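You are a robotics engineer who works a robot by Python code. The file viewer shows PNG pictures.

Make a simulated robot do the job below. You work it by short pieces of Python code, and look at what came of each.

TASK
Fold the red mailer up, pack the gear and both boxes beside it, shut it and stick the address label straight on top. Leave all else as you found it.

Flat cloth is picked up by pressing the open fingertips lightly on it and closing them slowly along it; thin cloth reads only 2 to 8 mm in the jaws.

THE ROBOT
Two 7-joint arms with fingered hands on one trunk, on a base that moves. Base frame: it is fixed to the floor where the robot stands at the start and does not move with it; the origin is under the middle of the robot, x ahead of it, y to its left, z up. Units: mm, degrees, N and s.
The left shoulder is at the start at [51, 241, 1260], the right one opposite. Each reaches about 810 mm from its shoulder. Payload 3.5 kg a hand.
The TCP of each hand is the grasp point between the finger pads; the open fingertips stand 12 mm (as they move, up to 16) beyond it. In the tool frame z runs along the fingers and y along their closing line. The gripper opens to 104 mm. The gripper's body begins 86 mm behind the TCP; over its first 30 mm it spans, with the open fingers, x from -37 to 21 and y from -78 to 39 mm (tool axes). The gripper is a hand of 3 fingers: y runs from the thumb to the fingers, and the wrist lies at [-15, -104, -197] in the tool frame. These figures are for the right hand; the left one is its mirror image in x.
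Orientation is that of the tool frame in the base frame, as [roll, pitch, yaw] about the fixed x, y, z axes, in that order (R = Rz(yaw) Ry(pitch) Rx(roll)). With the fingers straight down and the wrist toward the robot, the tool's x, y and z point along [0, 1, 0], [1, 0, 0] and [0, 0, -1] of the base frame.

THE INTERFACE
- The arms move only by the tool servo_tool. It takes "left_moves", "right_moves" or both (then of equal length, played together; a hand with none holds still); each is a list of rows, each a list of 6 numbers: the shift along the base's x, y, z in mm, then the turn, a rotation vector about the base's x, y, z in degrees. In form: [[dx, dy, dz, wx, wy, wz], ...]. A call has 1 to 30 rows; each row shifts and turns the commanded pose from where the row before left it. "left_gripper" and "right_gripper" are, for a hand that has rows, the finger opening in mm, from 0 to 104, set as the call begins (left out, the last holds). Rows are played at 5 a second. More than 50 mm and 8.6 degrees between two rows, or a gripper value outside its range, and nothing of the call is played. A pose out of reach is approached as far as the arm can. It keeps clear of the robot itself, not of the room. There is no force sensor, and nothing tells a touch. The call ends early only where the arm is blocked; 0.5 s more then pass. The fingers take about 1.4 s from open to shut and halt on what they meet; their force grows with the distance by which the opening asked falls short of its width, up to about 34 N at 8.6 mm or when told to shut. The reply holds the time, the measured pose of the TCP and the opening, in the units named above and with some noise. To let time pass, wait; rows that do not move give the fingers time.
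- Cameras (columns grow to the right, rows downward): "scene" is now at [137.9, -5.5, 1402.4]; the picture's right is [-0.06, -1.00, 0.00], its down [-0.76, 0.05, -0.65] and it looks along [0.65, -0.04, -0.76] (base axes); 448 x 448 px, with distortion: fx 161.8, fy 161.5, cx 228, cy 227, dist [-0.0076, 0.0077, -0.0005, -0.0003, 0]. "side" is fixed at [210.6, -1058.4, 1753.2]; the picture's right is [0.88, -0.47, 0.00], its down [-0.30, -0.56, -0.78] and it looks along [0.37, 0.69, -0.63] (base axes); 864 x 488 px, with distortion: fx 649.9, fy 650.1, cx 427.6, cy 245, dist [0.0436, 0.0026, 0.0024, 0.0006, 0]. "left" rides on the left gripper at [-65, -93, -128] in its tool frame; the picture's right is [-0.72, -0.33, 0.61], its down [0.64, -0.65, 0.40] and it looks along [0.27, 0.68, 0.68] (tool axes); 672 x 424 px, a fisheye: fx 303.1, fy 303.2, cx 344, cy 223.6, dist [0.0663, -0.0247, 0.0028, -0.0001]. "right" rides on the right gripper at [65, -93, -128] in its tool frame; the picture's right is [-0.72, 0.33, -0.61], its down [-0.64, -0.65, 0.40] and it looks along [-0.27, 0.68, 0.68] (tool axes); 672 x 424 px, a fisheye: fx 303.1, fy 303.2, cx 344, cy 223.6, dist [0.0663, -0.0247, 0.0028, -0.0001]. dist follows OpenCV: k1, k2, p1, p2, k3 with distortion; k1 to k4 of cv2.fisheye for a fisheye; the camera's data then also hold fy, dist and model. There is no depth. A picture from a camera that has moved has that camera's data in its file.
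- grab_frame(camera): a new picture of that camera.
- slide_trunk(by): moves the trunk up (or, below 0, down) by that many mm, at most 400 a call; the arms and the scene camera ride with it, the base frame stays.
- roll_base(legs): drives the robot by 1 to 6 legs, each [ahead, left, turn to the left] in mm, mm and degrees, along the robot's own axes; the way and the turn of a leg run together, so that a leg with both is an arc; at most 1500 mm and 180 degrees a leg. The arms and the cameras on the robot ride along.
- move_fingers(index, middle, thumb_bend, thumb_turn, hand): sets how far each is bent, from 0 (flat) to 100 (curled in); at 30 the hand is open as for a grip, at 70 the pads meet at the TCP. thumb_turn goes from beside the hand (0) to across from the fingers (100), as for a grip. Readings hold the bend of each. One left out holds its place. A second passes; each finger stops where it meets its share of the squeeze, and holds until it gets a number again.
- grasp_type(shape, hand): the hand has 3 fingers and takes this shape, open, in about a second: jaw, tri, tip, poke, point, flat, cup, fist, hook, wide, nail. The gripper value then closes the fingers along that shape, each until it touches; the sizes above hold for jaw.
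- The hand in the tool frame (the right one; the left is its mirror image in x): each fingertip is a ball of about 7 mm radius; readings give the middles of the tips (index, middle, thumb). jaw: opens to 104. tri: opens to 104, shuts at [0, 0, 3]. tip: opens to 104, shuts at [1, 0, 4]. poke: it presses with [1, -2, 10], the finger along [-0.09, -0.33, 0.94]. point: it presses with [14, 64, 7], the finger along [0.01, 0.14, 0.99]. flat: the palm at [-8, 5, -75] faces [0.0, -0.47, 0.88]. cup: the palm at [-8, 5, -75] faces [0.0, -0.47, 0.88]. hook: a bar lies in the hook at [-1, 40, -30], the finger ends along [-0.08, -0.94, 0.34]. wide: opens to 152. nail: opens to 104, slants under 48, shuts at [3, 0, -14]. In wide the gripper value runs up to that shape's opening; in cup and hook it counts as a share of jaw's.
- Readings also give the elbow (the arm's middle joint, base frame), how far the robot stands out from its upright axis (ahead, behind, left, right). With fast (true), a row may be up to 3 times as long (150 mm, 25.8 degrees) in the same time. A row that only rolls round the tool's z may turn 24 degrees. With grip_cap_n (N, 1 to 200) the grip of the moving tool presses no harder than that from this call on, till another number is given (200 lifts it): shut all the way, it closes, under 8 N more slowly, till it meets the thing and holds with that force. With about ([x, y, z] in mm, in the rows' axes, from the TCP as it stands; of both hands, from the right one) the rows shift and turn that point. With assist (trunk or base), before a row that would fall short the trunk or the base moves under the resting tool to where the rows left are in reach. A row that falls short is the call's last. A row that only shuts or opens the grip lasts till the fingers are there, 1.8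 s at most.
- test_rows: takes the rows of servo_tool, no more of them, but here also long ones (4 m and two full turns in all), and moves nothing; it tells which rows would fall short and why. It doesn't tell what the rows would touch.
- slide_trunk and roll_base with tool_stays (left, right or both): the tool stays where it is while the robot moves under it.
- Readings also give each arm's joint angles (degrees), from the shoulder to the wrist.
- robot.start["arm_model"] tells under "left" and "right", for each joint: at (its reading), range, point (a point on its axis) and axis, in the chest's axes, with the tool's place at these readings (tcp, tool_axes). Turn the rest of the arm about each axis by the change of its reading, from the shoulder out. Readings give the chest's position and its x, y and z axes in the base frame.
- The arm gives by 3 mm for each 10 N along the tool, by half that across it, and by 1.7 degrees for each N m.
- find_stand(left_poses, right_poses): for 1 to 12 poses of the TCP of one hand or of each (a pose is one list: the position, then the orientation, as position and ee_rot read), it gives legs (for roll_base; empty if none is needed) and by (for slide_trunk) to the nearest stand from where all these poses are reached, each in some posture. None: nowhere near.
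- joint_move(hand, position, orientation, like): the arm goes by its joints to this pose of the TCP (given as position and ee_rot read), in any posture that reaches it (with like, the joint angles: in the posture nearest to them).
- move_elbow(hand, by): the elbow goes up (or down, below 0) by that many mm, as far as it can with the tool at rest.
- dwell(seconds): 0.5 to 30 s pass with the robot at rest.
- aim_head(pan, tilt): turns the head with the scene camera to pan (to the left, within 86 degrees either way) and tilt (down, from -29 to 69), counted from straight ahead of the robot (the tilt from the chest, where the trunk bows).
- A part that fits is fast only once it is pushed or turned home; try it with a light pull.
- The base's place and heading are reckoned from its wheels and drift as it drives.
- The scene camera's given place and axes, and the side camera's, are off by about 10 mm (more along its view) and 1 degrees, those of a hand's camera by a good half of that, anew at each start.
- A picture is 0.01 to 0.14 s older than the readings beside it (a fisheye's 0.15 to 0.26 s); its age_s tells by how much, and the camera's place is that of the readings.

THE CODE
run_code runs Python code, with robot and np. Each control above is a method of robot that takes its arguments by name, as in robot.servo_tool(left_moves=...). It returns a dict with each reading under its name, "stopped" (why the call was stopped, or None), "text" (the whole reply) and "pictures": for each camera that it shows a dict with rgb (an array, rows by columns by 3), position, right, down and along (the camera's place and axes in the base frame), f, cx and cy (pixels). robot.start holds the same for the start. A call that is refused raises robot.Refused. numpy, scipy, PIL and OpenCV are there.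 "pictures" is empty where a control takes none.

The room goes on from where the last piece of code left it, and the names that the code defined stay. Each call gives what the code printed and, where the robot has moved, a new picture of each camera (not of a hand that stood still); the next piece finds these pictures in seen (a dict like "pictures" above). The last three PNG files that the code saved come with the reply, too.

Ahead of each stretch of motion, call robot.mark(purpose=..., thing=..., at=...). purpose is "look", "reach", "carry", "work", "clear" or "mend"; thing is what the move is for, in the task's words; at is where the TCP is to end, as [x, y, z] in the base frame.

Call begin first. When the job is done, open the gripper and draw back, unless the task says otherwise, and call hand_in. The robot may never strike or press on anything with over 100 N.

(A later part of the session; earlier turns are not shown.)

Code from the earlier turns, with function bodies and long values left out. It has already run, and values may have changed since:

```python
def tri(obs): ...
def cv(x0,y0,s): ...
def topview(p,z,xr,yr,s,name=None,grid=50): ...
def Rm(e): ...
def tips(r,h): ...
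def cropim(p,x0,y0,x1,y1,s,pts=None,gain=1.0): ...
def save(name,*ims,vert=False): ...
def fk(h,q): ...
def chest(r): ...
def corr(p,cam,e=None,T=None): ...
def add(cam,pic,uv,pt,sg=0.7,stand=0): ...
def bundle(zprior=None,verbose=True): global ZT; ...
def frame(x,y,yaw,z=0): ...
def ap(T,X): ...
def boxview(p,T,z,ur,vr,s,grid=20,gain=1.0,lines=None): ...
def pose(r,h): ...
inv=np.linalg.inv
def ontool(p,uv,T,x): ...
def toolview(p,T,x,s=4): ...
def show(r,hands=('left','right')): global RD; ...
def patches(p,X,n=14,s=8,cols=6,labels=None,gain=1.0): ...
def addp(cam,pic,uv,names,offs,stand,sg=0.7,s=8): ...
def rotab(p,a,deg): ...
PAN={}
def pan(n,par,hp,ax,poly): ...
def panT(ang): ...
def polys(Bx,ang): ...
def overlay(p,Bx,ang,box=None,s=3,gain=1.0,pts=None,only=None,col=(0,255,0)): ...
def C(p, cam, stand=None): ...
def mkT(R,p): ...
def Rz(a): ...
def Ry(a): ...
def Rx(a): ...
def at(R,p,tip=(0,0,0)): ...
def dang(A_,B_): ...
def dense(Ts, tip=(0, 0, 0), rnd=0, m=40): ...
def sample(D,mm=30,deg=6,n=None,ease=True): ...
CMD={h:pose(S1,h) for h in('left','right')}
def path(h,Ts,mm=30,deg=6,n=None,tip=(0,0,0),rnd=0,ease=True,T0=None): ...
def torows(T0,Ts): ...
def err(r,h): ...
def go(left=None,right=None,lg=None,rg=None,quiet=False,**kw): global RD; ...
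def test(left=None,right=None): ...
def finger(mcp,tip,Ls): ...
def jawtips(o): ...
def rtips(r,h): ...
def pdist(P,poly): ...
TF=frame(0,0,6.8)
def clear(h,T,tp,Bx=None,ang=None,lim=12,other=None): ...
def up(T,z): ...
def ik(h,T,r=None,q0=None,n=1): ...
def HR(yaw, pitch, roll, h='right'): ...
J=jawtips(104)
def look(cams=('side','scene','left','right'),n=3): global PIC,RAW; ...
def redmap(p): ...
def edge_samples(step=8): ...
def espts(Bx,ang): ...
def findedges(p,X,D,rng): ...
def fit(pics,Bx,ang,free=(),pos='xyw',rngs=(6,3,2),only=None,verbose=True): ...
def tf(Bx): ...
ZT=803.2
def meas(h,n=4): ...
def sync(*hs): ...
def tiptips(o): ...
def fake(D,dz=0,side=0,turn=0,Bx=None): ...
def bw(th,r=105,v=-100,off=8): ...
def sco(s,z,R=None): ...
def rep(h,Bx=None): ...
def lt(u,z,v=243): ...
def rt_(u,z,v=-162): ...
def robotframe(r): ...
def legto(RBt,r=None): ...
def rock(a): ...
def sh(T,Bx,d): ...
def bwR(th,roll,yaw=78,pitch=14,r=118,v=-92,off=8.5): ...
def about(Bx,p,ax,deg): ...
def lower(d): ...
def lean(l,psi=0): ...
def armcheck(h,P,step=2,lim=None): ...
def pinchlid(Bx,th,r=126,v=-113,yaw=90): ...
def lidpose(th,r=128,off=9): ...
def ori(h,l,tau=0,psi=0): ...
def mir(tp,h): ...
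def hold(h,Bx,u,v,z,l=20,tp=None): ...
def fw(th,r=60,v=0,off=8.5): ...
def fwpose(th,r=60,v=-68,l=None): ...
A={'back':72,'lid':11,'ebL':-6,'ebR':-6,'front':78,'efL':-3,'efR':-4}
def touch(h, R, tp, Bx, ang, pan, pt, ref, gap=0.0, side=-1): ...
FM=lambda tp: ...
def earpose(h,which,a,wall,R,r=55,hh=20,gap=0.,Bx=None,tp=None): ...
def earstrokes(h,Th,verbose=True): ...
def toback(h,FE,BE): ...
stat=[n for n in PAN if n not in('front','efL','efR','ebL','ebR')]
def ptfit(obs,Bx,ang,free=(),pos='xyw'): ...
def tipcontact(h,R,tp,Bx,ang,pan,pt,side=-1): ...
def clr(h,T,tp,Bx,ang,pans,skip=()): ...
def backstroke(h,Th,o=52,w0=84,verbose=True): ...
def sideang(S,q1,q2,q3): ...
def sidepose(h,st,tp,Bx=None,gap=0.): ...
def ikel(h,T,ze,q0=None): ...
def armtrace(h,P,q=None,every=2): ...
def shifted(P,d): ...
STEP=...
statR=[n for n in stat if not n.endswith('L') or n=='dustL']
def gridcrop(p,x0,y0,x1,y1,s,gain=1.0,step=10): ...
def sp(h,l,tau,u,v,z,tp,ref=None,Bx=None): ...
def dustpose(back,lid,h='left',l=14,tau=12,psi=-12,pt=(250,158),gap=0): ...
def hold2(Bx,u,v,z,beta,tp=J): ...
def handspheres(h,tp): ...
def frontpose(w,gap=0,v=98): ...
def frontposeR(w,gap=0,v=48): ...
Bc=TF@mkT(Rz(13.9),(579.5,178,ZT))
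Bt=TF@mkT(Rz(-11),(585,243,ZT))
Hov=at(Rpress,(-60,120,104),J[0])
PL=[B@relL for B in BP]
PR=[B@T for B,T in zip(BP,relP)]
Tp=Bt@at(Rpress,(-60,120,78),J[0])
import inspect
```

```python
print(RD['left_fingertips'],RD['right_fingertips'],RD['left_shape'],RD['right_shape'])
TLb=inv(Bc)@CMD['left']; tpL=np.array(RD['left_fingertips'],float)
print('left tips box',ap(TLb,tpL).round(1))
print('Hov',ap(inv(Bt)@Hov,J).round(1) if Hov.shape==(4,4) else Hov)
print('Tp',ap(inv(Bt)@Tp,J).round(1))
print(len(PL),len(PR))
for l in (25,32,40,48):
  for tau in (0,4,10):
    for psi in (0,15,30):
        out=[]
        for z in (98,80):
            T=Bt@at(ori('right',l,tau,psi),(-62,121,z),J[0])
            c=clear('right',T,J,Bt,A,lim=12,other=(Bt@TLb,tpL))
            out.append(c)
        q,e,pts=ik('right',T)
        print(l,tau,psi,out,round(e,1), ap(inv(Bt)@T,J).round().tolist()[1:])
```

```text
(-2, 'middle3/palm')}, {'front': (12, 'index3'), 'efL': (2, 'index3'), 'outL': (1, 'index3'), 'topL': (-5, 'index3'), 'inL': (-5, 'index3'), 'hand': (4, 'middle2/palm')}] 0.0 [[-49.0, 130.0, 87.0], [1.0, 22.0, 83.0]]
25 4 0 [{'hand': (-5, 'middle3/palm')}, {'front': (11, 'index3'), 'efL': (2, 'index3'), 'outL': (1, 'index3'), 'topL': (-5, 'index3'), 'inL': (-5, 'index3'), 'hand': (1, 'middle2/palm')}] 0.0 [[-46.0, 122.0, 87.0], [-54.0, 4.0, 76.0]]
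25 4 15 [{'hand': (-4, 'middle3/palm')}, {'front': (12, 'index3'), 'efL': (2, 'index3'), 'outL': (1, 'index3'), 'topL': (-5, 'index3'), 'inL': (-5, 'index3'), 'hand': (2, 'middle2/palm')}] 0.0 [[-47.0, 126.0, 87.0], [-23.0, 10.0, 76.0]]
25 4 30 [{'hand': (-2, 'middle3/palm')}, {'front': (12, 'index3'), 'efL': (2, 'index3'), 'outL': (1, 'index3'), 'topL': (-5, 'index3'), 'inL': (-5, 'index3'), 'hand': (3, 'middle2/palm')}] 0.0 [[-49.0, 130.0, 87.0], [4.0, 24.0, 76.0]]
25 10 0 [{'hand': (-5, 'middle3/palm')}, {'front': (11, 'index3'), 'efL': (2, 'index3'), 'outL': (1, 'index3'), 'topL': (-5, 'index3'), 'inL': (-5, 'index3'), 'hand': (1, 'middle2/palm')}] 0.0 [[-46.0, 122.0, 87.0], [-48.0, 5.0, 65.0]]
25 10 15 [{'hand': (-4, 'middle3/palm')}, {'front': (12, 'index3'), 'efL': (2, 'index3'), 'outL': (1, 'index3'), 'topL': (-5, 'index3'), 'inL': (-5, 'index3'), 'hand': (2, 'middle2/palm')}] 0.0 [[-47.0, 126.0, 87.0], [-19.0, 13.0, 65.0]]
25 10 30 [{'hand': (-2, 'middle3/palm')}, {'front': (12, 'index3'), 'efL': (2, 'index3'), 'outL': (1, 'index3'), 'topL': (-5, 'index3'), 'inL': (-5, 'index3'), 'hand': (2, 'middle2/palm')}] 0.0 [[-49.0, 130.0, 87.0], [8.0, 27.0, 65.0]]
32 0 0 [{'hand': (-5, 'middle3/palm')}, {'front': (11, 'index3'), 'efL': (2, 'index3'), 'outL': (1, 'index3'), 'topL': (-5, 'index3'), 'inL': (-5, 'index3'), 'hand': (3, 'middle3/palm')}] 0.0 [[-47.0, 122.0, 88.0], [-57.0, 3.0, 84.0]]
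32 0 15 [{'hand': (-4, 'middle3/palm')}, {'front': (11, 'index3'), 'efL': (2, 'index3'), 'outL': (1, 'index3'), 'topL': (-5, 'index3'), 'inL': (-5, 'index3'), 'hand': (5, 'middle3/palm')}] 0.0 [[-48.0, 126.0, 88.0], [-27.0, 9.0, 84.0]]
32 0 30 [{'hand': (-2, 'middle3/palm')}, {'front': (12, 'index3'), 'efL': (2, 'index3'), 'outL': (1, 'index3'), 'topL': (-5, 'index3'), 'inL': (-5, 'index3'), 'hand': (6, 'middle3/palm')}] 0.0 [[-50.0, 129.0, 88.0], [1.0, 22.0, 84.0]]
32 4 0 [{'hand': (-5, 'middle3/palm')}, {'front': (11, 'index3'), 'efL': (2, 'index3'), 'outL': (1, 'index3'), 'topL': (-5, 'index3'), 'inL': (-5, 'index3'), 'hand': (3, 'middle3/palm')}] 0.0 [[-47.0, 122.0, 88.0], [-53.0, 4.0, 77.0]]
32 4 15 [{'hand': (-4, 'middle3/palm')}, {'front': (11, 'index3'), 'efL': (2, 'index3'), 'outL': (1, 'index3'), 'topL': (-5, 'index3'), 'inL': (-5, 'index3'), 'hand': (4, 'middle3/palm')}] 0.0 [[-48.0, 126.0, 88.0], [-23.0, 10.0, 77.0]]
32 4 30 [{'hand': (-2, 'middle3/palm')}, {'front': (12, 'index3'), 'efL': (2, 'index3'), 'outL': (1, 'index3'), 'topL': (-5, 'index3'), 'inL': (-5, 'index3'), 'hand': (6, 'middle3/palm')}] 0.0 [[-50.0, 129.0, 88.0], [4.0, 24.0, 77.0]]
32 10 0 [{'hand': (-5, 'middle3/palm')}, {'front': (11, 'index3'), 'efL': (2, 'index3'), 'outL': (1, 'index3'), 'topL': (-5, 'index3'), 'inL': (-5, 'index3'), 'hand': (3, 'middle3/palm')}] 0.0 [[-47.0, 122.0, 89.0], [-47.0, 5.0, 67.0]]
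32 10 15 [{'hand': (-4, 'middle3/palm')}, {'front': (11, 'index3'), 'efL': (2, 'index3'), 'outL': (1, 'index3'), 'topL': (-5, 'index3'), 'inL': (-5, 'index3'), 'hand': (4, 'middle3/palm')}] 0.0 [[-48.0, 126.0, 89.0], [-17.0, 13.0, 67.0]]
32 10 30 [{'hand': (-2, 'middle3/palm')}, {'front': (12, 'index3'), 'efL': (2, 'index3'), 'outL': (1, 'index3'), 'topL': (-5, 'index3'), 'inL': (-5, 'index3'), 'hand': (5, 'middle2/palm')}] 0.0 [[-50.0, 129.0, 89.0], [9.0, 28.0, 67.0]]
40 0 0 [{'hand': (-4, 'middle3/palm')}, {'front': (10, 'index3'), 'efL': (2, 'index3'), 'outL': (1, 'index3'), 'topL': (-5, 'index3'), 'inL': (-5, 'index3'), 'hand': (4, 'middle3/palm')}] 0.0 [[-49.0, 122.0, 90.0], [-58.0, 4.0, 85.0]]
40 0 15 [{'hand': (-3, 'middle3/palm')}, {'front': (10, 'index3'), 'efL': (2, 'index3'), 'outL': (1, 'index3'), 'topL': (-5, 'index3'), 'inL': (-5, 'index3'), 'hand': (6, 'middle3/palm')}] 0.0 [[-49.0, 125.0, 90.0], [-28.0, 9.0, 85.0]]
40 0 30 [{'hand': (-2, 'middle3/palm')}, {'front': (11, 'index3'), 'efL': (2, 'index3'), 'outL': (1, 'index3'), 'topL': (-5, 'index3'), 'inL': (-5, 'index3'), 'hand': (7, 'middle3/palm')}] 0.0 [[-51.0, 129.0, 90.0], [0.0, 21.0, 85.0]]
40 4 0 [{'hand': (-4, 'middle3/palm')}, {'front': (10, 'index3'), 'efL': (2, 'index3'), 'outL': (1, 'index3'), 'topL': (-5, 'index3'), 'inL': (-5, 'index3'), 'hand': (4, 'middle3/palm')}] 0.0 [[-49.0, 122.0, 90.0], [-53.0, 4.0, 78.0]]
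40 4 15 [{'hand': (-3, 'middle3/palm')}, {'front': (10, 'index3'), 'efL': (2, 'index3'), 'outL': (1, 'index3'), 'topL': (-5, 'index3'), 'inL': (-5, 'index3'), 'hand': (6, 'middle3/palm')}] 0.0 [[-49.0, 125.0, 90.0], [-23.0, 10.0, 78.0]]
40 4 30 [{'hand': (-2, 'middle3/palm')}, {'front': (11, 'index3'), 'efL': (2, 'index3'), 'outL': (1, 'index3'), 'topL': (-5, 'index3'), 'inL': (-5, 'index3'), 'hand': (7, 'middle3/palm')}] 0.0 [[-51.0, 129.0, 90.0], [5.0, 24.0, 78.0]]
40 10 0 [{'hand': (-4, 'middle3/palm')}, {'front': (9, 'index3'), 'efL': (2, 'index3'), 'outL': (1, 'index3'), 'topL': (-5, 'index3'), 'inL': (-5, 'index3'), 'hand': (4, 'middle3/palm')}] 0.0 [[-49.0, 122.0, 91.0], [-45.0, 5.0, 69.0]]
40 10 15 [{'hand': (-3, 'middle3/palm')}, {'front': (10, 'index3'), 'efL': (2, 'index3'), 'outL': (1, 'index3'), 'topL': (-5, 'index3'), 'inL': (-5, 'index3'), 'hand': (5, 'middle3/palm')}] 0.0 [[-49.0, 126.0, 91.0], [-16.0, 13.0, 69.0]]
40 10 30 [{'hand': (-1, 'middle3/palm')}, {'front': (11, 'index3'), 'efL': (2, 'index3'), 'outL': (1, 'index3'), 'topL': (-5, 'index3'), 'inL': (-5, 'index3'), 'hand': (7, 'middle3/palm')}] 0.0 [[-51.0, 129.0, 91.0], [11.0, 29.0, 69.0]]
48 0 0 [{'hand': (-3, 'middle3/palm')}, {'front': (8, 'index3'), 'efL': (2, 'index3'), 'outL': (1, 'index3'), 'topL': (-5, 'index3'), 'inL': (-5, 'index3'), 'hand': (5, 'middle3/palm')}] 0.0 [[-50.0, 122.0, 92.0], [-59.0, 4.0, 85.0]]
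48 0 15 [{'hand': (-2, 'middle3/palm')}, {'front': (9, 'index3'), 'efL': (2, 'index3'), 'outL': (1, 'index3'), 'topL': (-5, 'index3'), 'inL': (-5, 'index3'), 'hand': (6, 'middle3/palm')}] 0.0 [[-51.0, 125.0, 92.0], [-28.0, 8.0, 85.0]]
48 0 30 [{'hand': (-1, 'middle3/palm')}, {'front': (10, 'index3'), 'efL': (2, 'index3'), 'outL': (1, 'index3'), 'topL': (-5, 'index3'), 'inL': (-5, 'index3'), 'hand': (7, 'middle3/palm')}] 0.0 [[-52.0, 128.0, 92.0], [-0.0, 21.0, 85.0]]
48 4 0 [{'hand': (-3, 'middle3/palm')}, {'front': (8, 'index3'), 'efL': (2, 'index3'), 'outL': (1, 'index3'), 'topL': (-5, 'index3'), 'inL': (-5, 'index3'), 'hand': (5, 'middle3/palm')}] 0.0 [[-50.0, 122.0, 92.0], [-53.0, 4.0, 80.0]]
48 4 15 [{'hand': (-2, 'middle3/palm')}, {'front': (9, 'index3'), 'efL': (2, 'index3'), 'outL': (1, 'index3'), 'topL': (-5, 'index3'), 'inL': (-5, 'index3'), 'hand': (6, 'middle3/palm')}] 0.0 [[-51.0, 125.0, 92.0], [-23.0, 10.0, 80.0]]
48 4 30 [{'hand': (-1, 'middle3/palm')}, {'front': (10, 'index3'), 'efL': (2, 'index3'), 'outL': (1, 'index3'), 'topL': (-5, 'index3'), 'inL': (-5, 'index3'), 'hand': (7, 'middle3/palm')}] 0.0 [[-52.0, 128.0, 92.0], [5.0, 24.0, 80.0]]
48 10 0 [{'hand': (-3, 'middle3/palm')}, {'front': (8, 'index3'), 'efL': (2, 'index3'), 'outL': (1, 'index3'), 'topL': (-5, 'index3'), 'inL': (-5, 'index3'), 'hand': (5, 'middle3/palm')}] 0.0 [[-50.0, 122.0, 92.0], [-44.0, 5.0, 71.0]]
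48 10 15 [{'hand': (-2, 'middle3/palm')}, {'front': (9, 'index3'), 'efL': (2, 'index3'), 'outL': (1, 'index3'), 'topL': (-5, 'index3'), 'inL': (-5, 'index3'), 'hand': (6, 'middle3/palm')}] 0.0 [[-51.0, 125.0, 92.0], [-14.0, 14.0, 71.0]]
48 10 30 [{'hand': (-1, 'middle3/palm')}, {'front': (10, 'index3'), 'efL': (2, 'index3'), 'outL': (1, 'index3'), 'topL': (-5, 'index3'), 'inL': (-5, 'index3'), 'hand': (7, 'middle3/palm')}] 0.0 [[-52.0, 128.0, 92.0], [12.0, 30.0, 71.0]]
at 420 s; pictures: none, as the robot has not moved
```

```python
Rpress=ori('right',35,4,0)
TRb0=inv(Bc)@CMD['right']
print('right now',ap(TRb0,J).round(1))
Hov_b=at(Rpress,(-65,121,95),J[0]); Tp_b=at(Rpress,(-65,121,78),J[0])
W1=mkT(TRb0[:3,:3],TRb0[:3,3]+[-6,2,22]); W2=at(ori('right',34,4,0),(-100,100,101),J[0]); W3=at(Rpress,(-72,118,99),J[0])
n=16
rel=sample(dense([TRb0,W1,W2,W3,Hov_b],J[0],8),30,6,n)
BPn=sample(dense([Bc,Bt],(2,122,0)),30,6,n)
PL=[B@TLb for B in BPn]; PR=[B@r for B,r in zip(BPn,rel)]
for i,(B,a,b) in enumerate(zip(BPn,PL,PR)):
    print(i,tf(B),ap(inv(B)@b,J).round().tolist(),clear('right',b,J,B,A,lim=10,other=(a,tpL)))
armcheck('left',PL); armcheck('right',PR+[Bt@Tp_b])
print(np.abs(np.array(torows(CMD['left'],PL))).max(0),np.abs(np.array(torows(CMD['right'],PR))).max(0))
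test(left=PL,right=PR+[Bt@Tp_b])
```

```text
right now [[-106.6   65.6   51. ]
 [ -90.8   64.    57.3]
 [-120.6  -51.2   54.4]]
0 (array([579.8, 180.1, 803.2]), array([ 0.  ,  0.  , 12.91])) [[-108.0, 66.0, 56.0], [-92.0, 64.0, 62.0], [-122.0, -51.0, 59.0]] {'front': (4, 'middle3')}
1 (array([580.2, 183.8, 803.2]), array([ 0.  ,  0.  , 11.26])) [[-110.0, 67.0, 65.0], [-95.0, 65.0, 71.0], [-124.0, -50.0, 68.0]] {'front': (6, 'middle3')}
2 (array([580.5, 187.6, 803.2]), array([0.  , 0.  , 9.61])) [[-111.0, 69.0, 73.0], [-96.0, 68.0, 80.0], [-124.0, -48.0, 76.0]] {'front': (9, 'middle3')}
3 (array([580.9, 191.4, 803.2]), array([0.  , 0.  , 7.96])) [[-110.0, 73.0, 78.0], [-95.0, 72.0, 85.0], [-121.0, -44.0, 80.0]] {}
4 (array([581.3, 195.4, 803.2]), array([0.  , 0.  , 6.31])) [[-109.0, 77.0, 81.0], [-93.0, 76.0, 88.0], [-116.0, -41.0, 82.0]] {}
5 (array([581.6, 199.4, 803.2]), array([0.  , 0.  , 4.67])) [[-108.0, 81.0, 84.0], [-92.0, 80.0, 92.0], [-112.0, -37.0, 85.0]] {}
6 (array([582. , 203.6, 803.2]), array([0.  , 0.  , 3.02])) [[-106.0, 84.0, 88.0], [-91.0, 84.0, 95.0], [-108.0, -33.0, 87.0]] {}
7 (array([582.3, 207.8, 803.2]), array([0.  , 0.  , 1.37])) [[-105.0, 88.0, 91.0], [-90.0, 88.0, 99.0], [-104.0, -30.0, 90.0]] {}
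8 (array([582.6, 212.2, 803.2]), array([ 0.  ,  0.  , -0.28])) [[-103.0, 92.0, 94.0], [-88.0, 92.0, 102.0], [-100.0, -26.0, 92.0]] {}
9 (array([583. , 216.7, 803.2]), array([ 0.  ,  0.  , -1.93])) [[-102.0, 96.0, 97.0], [-87.0, 96.0, 106.0], [-96.0, -22.0, 95.0]] {}
10 (array([583.3, 221.2, 803.2]), array([ 0.  ,  0.  , -3.58])) [[-98.0, 101.0, 100.0], [-83.0, 102.0, 109.0], [-90.0, -17.0, 98.0]] {}
11 (array([583.7, 225.9, 803.2]), array([ 0.  ,  0.  , -5.23])) [[-91.0, 106.0, 100.0], [-77.0, 107.0, 109.0], [-82.0, -12.0, 98.0]] {}
12 (array([584. , 230.7, 803.2]), array([ 0.  ,  0.  , -6.88])) [[-84.0, 111.0, 100.0], [-69.0, 112.0, 109.0], [-75.0, -7.0, 97.0]] {}
13 (array([584.4, 235.5, 803.2]), array([ 0.  ,  0.  , -8.53])) [[-76.0, 115.0, 99.0], [-62.0, 116.0, 108.0], [-67.0, -2.0, 97.0]] {'hand': (9, 'middle3/palm')}
14 (array([584.8, 240.5, 803.2]), array([  0.  ,   0.  , -10.18])) [[-69.0, 119.0, 97.0], [-54.0, 120.0, 106.0], [-60.0, 2.0, 95.0]] {'hand': (2, 'middle3/palm')}
15 (array([585. , 243. , 803.2]), array([  0.,   0., -11.])) [[-65.0, 121.0, 95.0], [-51.0, 122.0, 104.0], [-56.0, 4.0, 93.0]] {'topL': (10, 'index3'), 'inL': (10, 'index3'), 'hand': (-1, 'middle3/palm')}
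left elbow l 590.0 607.0 elbow z min 960.0 f there 325.0 wrist l 420.0 485.0 z min 1023.0 ik err 0.0 q [ 55.  30. -40.  76.  87. -83. -76.]
right elbow l -160.0 -9.0 elbow z min 916.0 f there 303.0 wrist l 54.0 218.0 z min 1048.0 ik err 0.0 q [ 40.   2. -57. 110.  13. -74. -26.]
[3.40138642e+00 4.77335291e+00 0.00000000e+00 5.21183891e-16
 9.67164900e-16 1.64900662e+00] [ 9.28812549 12.79616232  8.53385518  0.61442784  1.16421042  1.64900662]
left every row is in reach
left fingertips at the last pose, as now bent (base frame): [[557.0, 424.0, 833.0], [573.0, 422.0, 834.0], [564.0, 442.0, 834.0]]
right every row is in reach
right fingertips at the last pose, as now bent (base frame): [[496.0, 435.0, 881.0], [511.0, 435.0, 890.0], [497.0, 318.0, 878.0]]
at 420 s; pictures: scene, side
```

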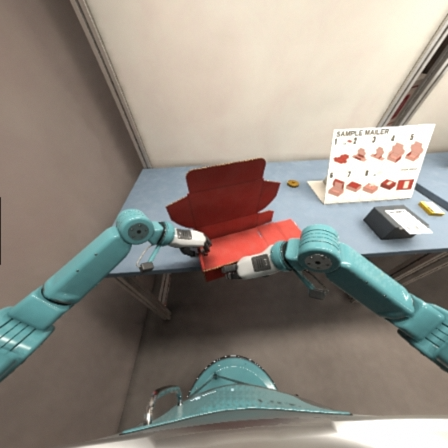

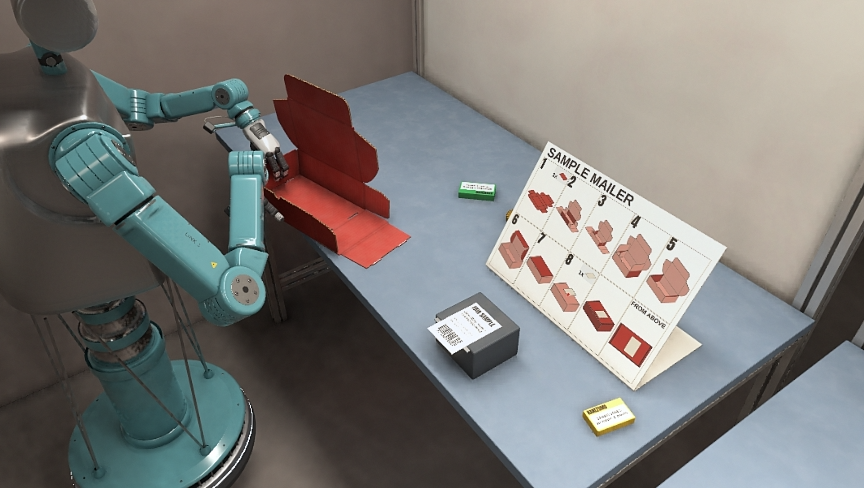

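```python
robot.mark(purpose='work',thing='red mailer (left double wall)',at=[float(x) for x in PR[-1][:3,3]])
r=go(left=PL,right=PR)
print(r['text'])
Bc=Bt.copy()
look()
save('a.png',overlay(PIC['side'],Bc,A,s=3.5))
save('b.png',overlay(PIC['left'],Bc,A,box=(150,0,600,400),s=2,gain=1.4))
save('c.png',overlay(PIC['right'],Bc,A,box=(150,0,600,400),s=2,gain=1.4))
```

```text
t 423.7 stopped None base [48.6, 226.5, 5.5] chest [108.2, 235.6, 1172.4]
  left [563.0, 436.2, 835.2] [175.0, -5.5, -4.9] open 8.8 jaw bend [70.0, 68.0, 68.0, 100.0] q [54.9, 30.3, -40.8, 75.9, 87.4, -82.9, -76.2] elb [300.9, 630.1, 997.9]
  right [498.0, 377.0, 901.2] [176.4, 34.8, 176.5] open 103.5 jaw bend [30.0, 30.0, 30.0, 97.0] q [42.1, 0.9, -55.8, 111.0, 14.6, -77.2, -26.4] elb [326.6, 34.2, 924.8]
  err left [-0.9  1.   0. ] [ 0.   0.5 -0.2]
  err right [ 0.9 -0.2  0. ] [-0.3  0.2  0.5]
clock: 423.7
left_position: [563.0, 436.2, 835.2]
left_ee_rot: [175.0, -5.5, -4.9]
left_opening: 8.8
left_shape: jaw
left_bend: [70.0, 68.0, 68.0, 100.0]
left_fingertips: [[-7.5, 8.0, 2.2], [9.4, 12.4, 1.9], [2.7, -7.8, 1.1]]
left_joint angles: [54.9, 30.3, -40.8, 75.9, 87.4, -82.9, -76.2]
left_elbow: [300.9, 630.1, 997.9]
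right_position: [498.0, 377.0, 901.2]
right_ee_rot: [176.4, 34.8, 176.5]
right_opening: 103.5
right_shape: jaw
right_bend: [30.0, 30.0, 30.0, 97.0]
right_fingertips: [[5.4, 57.9, 2.2], [-11.4, 58.8, 4.1], [0.0, -59.5, 2.2]]
right_joint angles: [42.1, 0.9, -55.8, 111.0, 14.6, -77.2, -26.4]
right_elbow: [326.6, 34.2, 924.8]
left joints allow a turn about the tool's z of: [110.0, -100.0]
right joints allow a turn about the tool's z of: [40.0, -130.0]
trunk travel left (down, up): [-266.0, 488.0]
robot x, y, heading: [48.6, 226.5, 5.5]
stands out: [594.0, 240.0, 453.0, 306.0]
chest position: [108.2, 235.6, 1172.4]
chest axes: [[0.9834, 0.0924, -0.1559], [-0.0935, 0.9956, 0.0], [0.1552, 0.0146, 0.9878]]
head pan, tilt: [-3.6, 49.2]
at 424 s; pictures: scene, right, left, side, a.png, b.png, c.png
```

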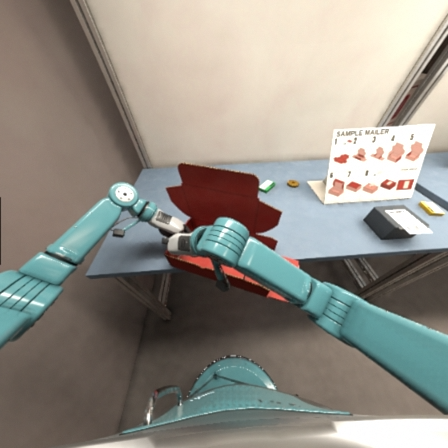

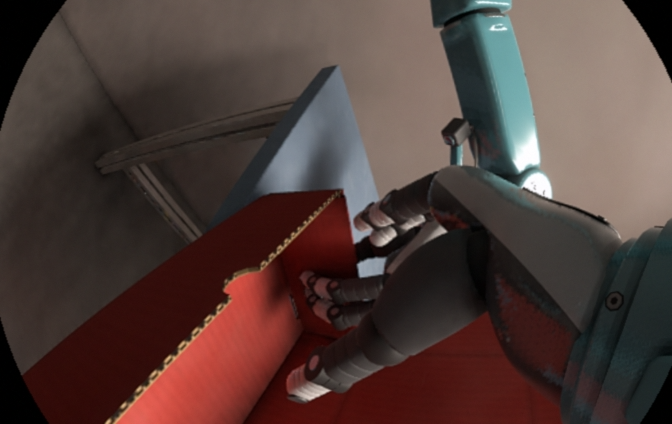

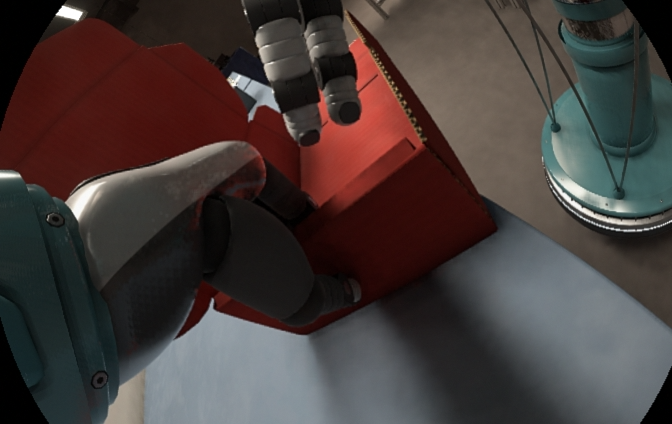

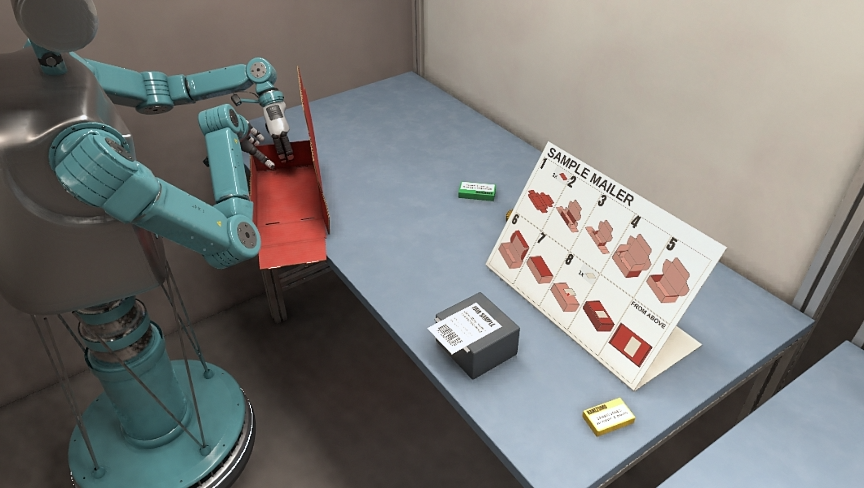

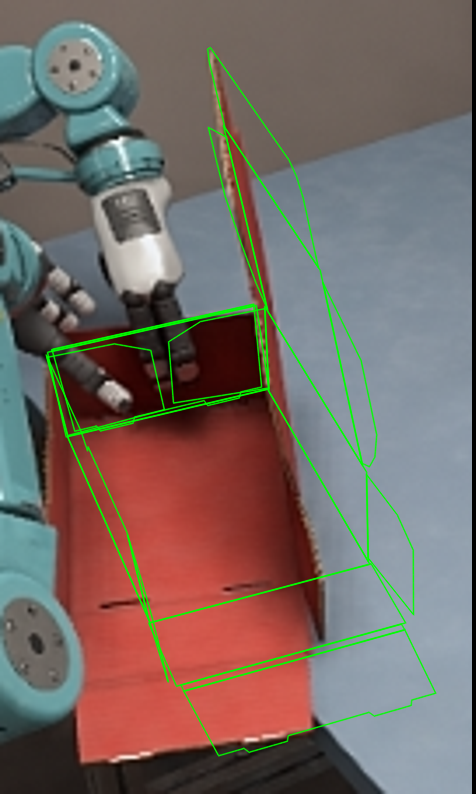

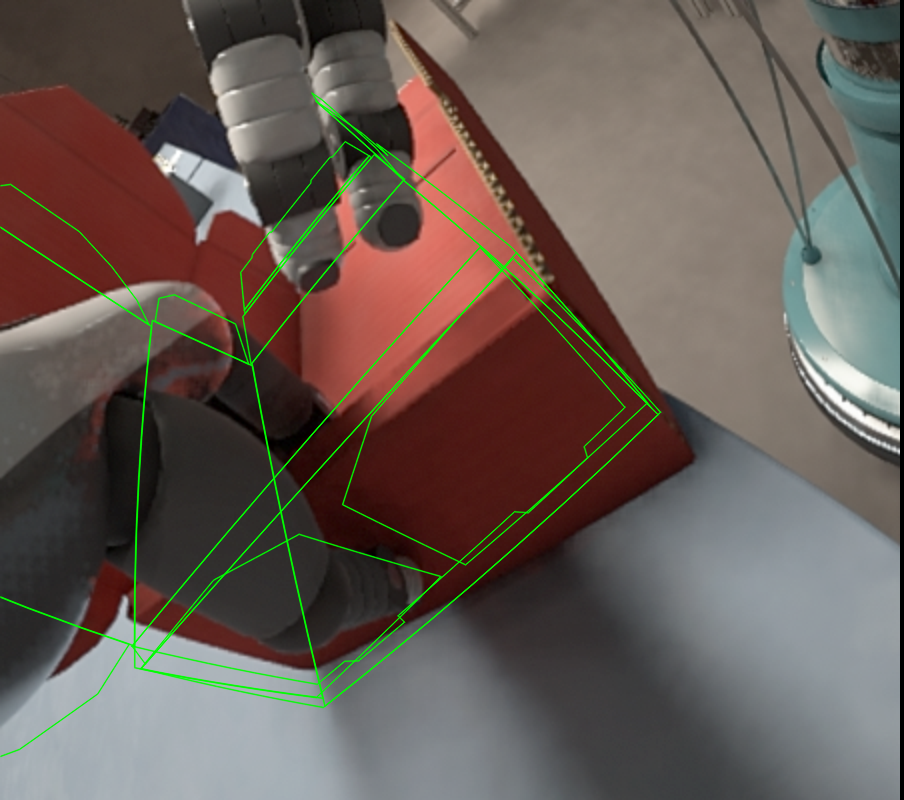

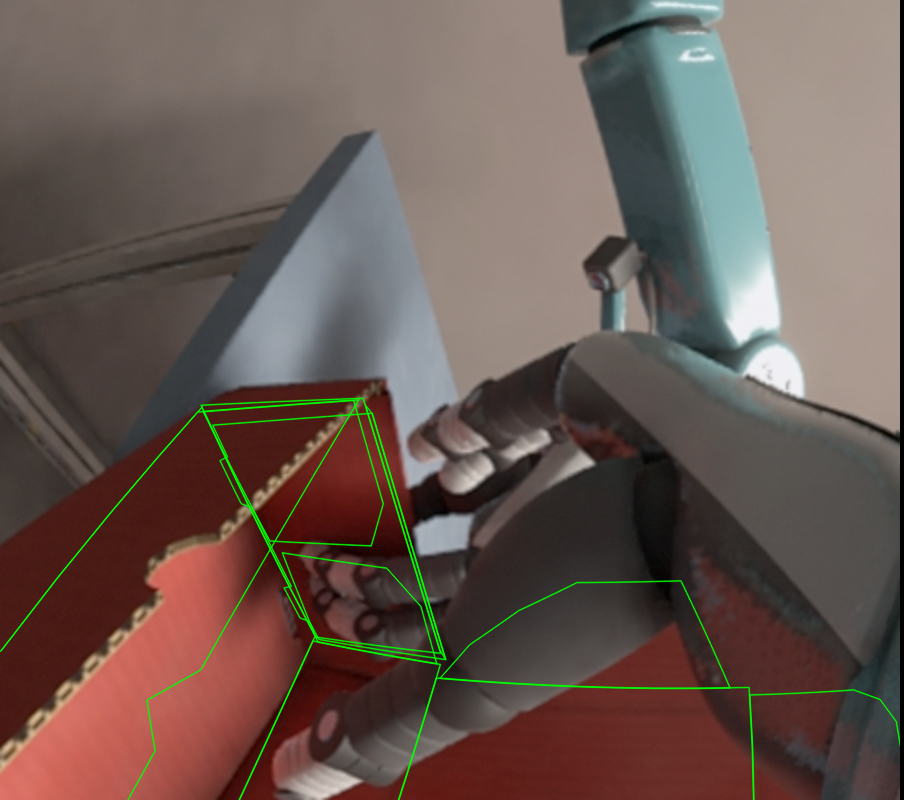

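```python
B1=about(Bc,(2,122,0),(0,0,1),-13.5)@Bc
print(tf(B1))
pics=[PIC[c] for c in ('side','scene','left','right')]
print(stat,statR)
B2,A2=fit(pics,B1,A,free=('topL',),pos='xyzrpw',rngs=(6,3,2))
print(tf(B2))
save('a.png',overlay(PIC['side'],B2,A2,s=3.5),overlay(PIC['scene'],B2,A2,s=5,gain=1.4))
save('b.png',overlay(PIC['left'],B2,A2,box=(150,0,600,400),s=2,gain=1.4))
save('c.png',overlay(PIC['right'],B2,A2,box=(150,100,500,424),s=2.6,gain=1.6))
```

```text
(array([557.8, 252.2, 803.2]), array([  0. ,   0. , -24.5]))
['floor', 'back', 'lid', 'tuck', 'dustL', 'outL', 'topL', 'inL', 'dustR', 'outR', 'topR', 'inR'] ['floor', 'back', 'lid', 'tuck', 'dustL', 'dustR', 'outR', 'topR', 'inR']
fit {'x': np.float64(2.7), 'y': np.float64(1.1), 'z': np.float64(0.3), 'r': np.float64(0.8), 'p': np.float64(0.9), 'w': np.float64(1.6), 'topL': np.float64(1.0)} sd [0.2 0.3 0.3 0.2 0.1 0.1 0.6] n [347, 264, 96, 101] med 0.7 {'back': 85, 'lid': 9.5, 'ebL': 90, 'ebR': -6, 'front': 88, 'efL': 90, 'efR': -4, 'outL': 90, 'topL': np.float64(51.0), 'inL': 130}
(array([560.8, 252. , 803.5]), array([  0.84,   0.92, -22.88]))
at 424 s; pictures: a.png, b.png, c.png
```

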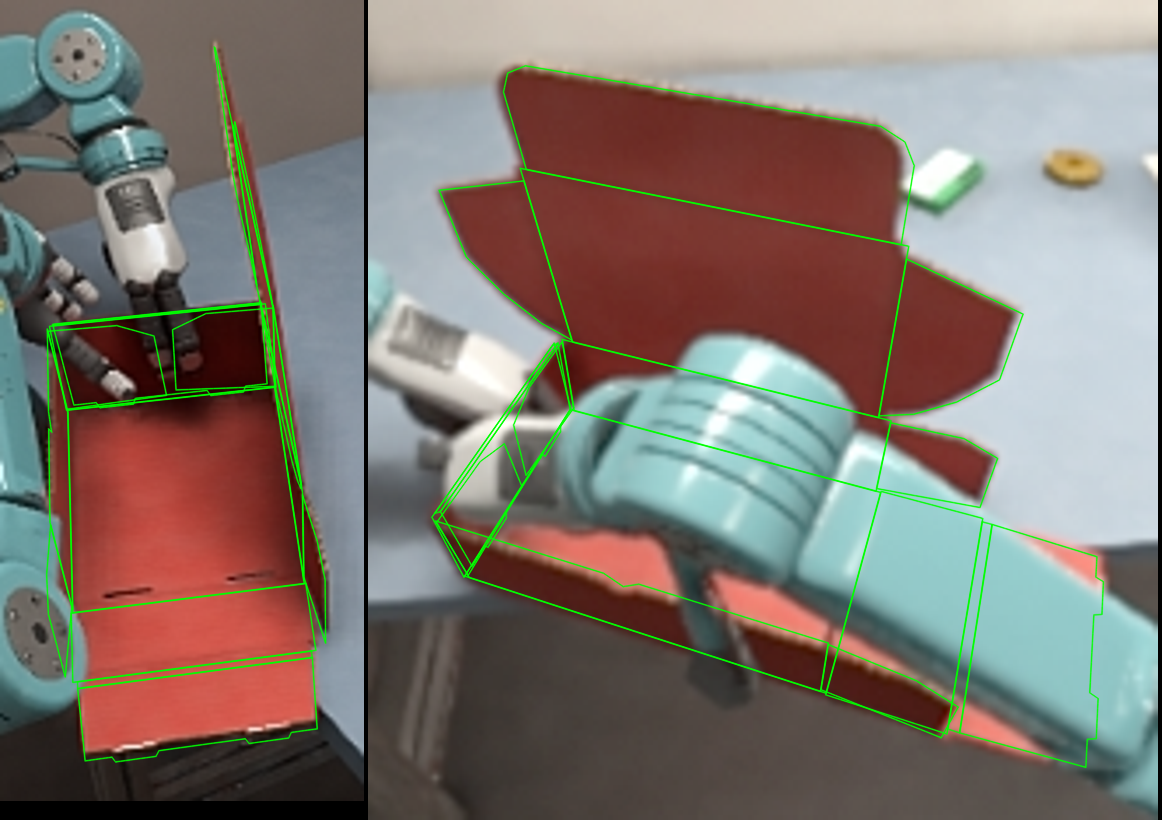

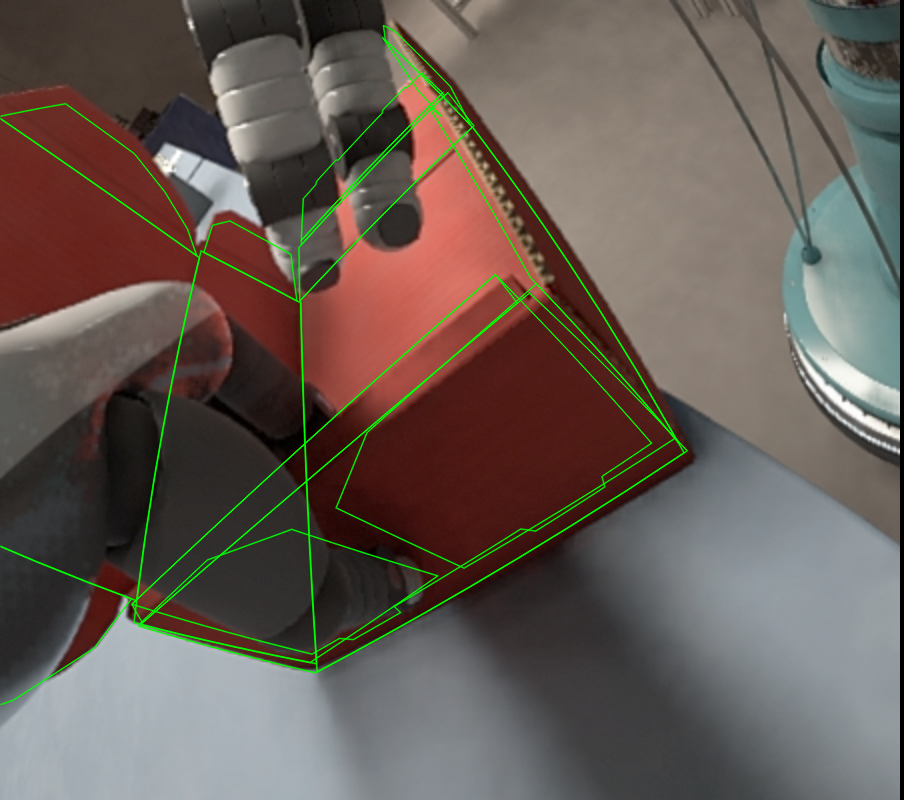

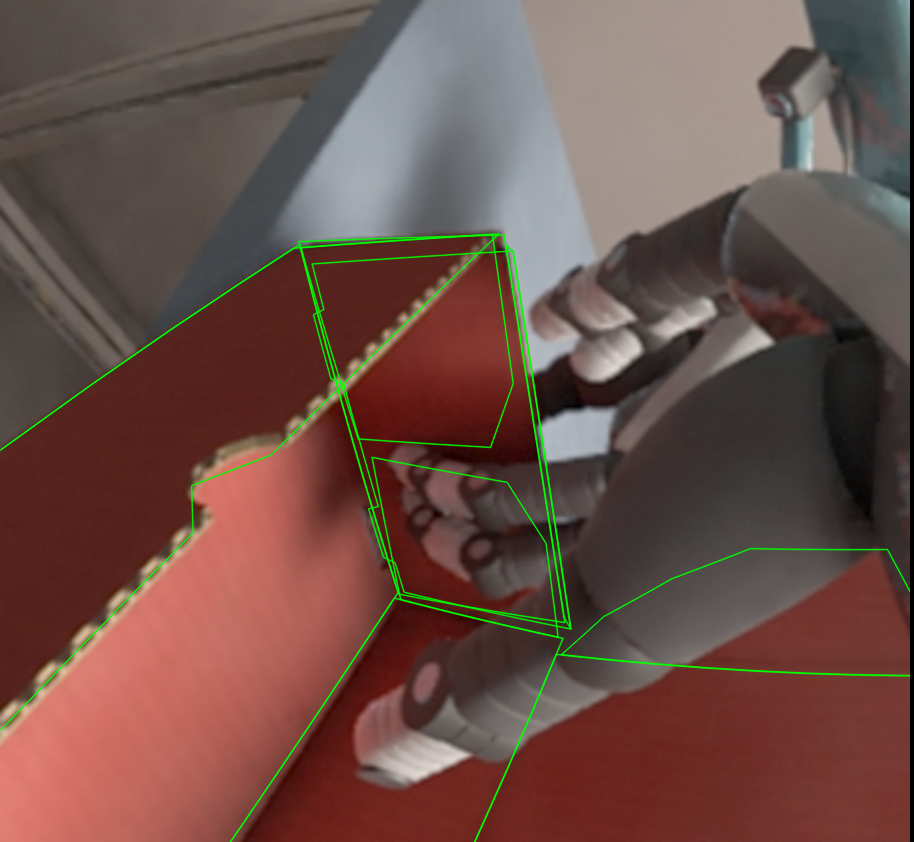

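```python
look(n=5)
save('a.png',gridcrop(PIC['left'],300,80,520,280,4.5,gain=1.8))
save('b.png',gridcrop(PIC['right'],250,170,420,370,5,gain=2.0))
print(np.round(ap(inv(B2),tips(RD,'left')),1),np.round(ap(inv(B2),tips(RD,'right')),1))
```

```text
[[ -4.6 115.8  27.7]
 [ 12.7 114.8  30.3]
 [  2.3 133.3  28.3]] [[-63.9 106.7  93.2]
 [-49.7 111.1 101.4]
 [-29.8  -5.8  92.4]]
at 424 s; pictures: a.png, b.png
```

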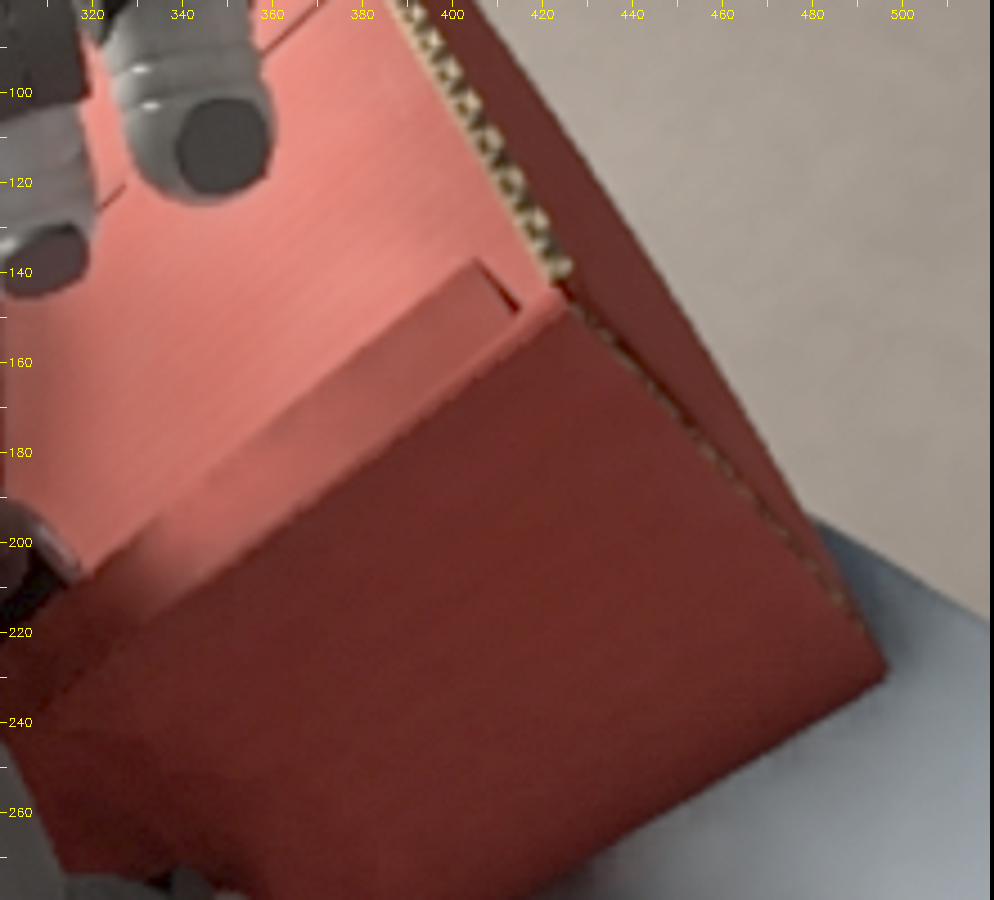

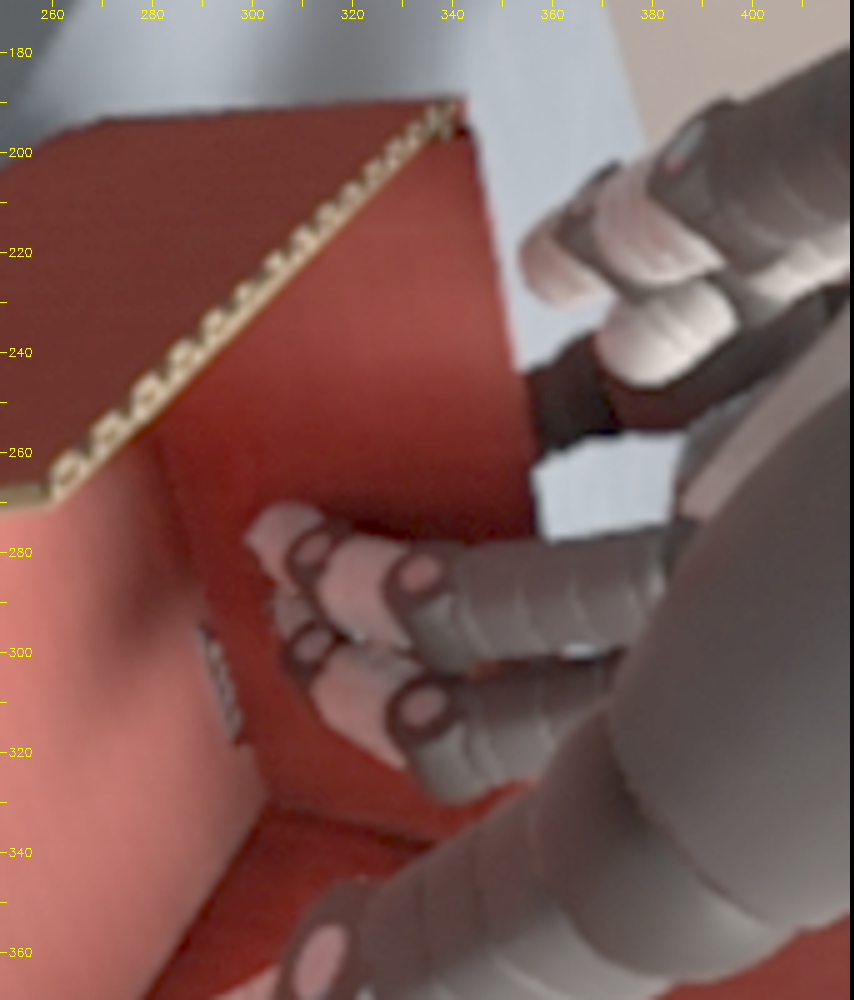

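```python
for n in ('floor','outL','topL','inL','front','efL','ebL'): print(n,PAN[n][1],PAN[n][2],np.round(PAN[n][3],1).tolist())
save('a.png',gridcrop(PIC['left'],190,240,400,360,4.5,gain=1.8))
```

```text
floor [ 0.  0. -1.] [0. 1. 0.] [[-78.0, -126.0, -1.0], [78.0, -126.0, -1.0], [78.0, 126.0, -1.0], [-78.0, 126.0, -1.0]]
outL [  0. 126.  -1.] [1. 0. 0.] [[-79.0, 126.0, -1.0], [79.0, 126.0, -1.0], [79.0, 200.0, -1.0], [-79.0, 200.0, -1.0]]
topL [  0. 200.  -1.] [1. 0. 0.] [[-76.0, 200.0, -1.0], [76.0, 200.0, -1.0], [76.0, 207.0, -1.0], [-76.0, 207.0, -1.0]]
inL [  0. 207.  -1.] [1. 0. 0.] [[-76.0, 207.0, -1.0], [76.0, 207.0, -1.0], [72.5, 279.0, -1.0], [56.0, 279.0, -1.0], [54.0, 284.0, -1.0], [29.0, 284.0, -1.0], [27.0, 279.0, -1.0], [-27.0, 279.0, -1.0], [-29.0, 284.0, -1.0], [-54.0, 284.0, -1.0], [-56.0, 279.0, -1.0], [-72.5, 279.0, -1.0]]
front [-78.   0.  -1.] [0. 1. 0.] [[-78.0, -122.5, -1.0], [-78.0, 122.5, -1.0], [-152.0, 122.5, -1.0], [-152.0, 11.0, -1.0], [-142.0, 0.0, -1.0], [-152.0, -11.0, -1.0], [-152.0, -122.5, -1.0]]
efL [  0.  122.5  -1. ] [1. 0. 0.] [[-81.0, 122.5, -1.0], [-81.0, 197.0, -1.0], [-134.0, 197.0, -1.0], [-147.0, 172.0, -1.0], [-150.0, 122.5, -1.0]]
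ebL [  0.  122.5  -1. ] [1. 0. 0.] [[81.0, 122.5, -1.0], [81.0, 197.0, -1.0], [134.0, 197.0, -1.0], [147.0, 172.0, -1.0], [150.0, 122.5, -1.0]]
at 424 s; pictures: a.png
```

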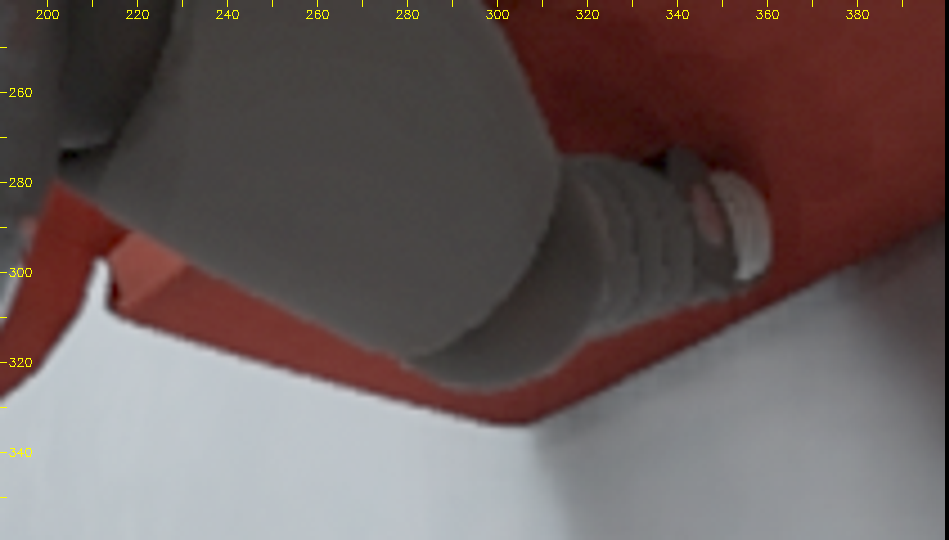

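```python
pl=PIC['left']; pr=PIC['right']
obs=[(pl,'outL',(-79,126,-2),(497,228)),(pl,'outL',(-79,200,-2),(426,149)),(pl,'topL',(-76,207,-2),(405,137)),(pl,'topL',(-76,200,-2),(414,149)),(pl,'outL',(79,126,-2),(307,335)),(pl,'outL',(79,200,-2),(214,309)),(pl,'topL',(76,207,-2),(214,296))]
Bf=mkT(Rz(-22.9+6.8),B2[:3,3]*[1,1,0]+[0,0,ZT])
for pos,free in (('xyw',('outL','topL')),('xyzw',('outL','topL')),('xyzrpw',('topL',))):
    B3,A3=ptfit(obs,Bf,A,free,pos)
    print('  tips',np.round(ap(inv(B3),tips(RD,'left')),1).tolist(),np.round(ap(inv(B3),tips(RD,'right')),1).tolist())
B3,A3=ptfit(obs,Bf,A,('outL','topL'),'xyzw')
save('a.png',overlay(pl,B3,A3,box=(190,80,520,350),s=3,gain=1.8))
save('b.png',overlay(pr,B3,A3,box=(200,170,420,370),s=4,gain=2))
save('c.png',overlay(PIC['side'],B3,A3,s=4))
```

```text
ptfit (array([558.4, 252.2, 803.2]), array([  0.  ,   0.  , -23.68])) {'back': 85.0, 'lid': 9.5, 'ebL': 90.0, 'ebR': -6.0, 'front': 88.0, 'efL': 90.0, 'efR': -4.0, 'outL': 91.8, 'topL': 52.1, 'inL': 130.0} res [0.4 3.3 0.4 2.4 1.3 7.2 3.4]
  tips [[-3.5, 116.2, 29.8], [13.8, 115.4, 32.1], [3.2, 133.8, 30.5]] [[-61.5, 105.3, 96.1], [-47.3, 109.7, 104.2], [-26.0, -6.7, 93.1]]
ptfit (array([556. , 254.8, 807.4]), array([  0.  ,   0.  , -24.68])) {'back': 85.0, 'lid': 9.5, 'ebL': 90.0, 'ebR': -6.0, 'front': 88.0, 'efL': 90.0, 'efR': -4.0, 'outL': 90.1, 'topL': 70.1, 'inL': 130.0} res [0.9 3.5 0.7 1.4 2.8 1.8 0.6]
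  tips [[-2.3, 114.7, 25.6], [15.0, 114.2, 27.9], [4.1, 132.4, 26.3]] [[-60.2, 102.8, 91.9], [-46.0, 107.5, 100.0], [-22.7, -8.5, 88.9]]
ptfit (array([557.2, 254.2, 806.1]), array([  0.47,  -0.33, -24.34])) {'back': 85.0, 'lid': 9.5, 'ebL': 90.0, 'ebR': -6.0, 'front': 88.0, 'efL': 90.0, 'efR': -4.0, 'outL': 90.0, 'topL': 70.1, 'inL': 130.0} res [0.7 3.5 1.  1.2 2.9 1.5 0.4]
  tips [[-2.7, 115.0, 26.0], [14.6, 114.5, 28.2], [3.7, 132.7, 26.5]] [[-60.3, 104.0, 92.8], [-46.1, 108.7, 100.7], [-23.5, -7.6, 90.5]]
ptfit (array([556. , 254.8, 807.4]), array([  0.  ,   0.  , -24.68])) {'back': 85.0, 'lid': 9.5, 'ebL': 90.0, 'ebR': -6.0, 'front': 88.0, 'efL': 90.0, 'efR': -4.0, 'outL': 90.1, 'topL': 70.1, 'inL': 130.0} res [0.9 3.5 0.7 1.4 2.8 1.8 0.6]
at 424 s; pictures: a.png, b.png, c.png
```

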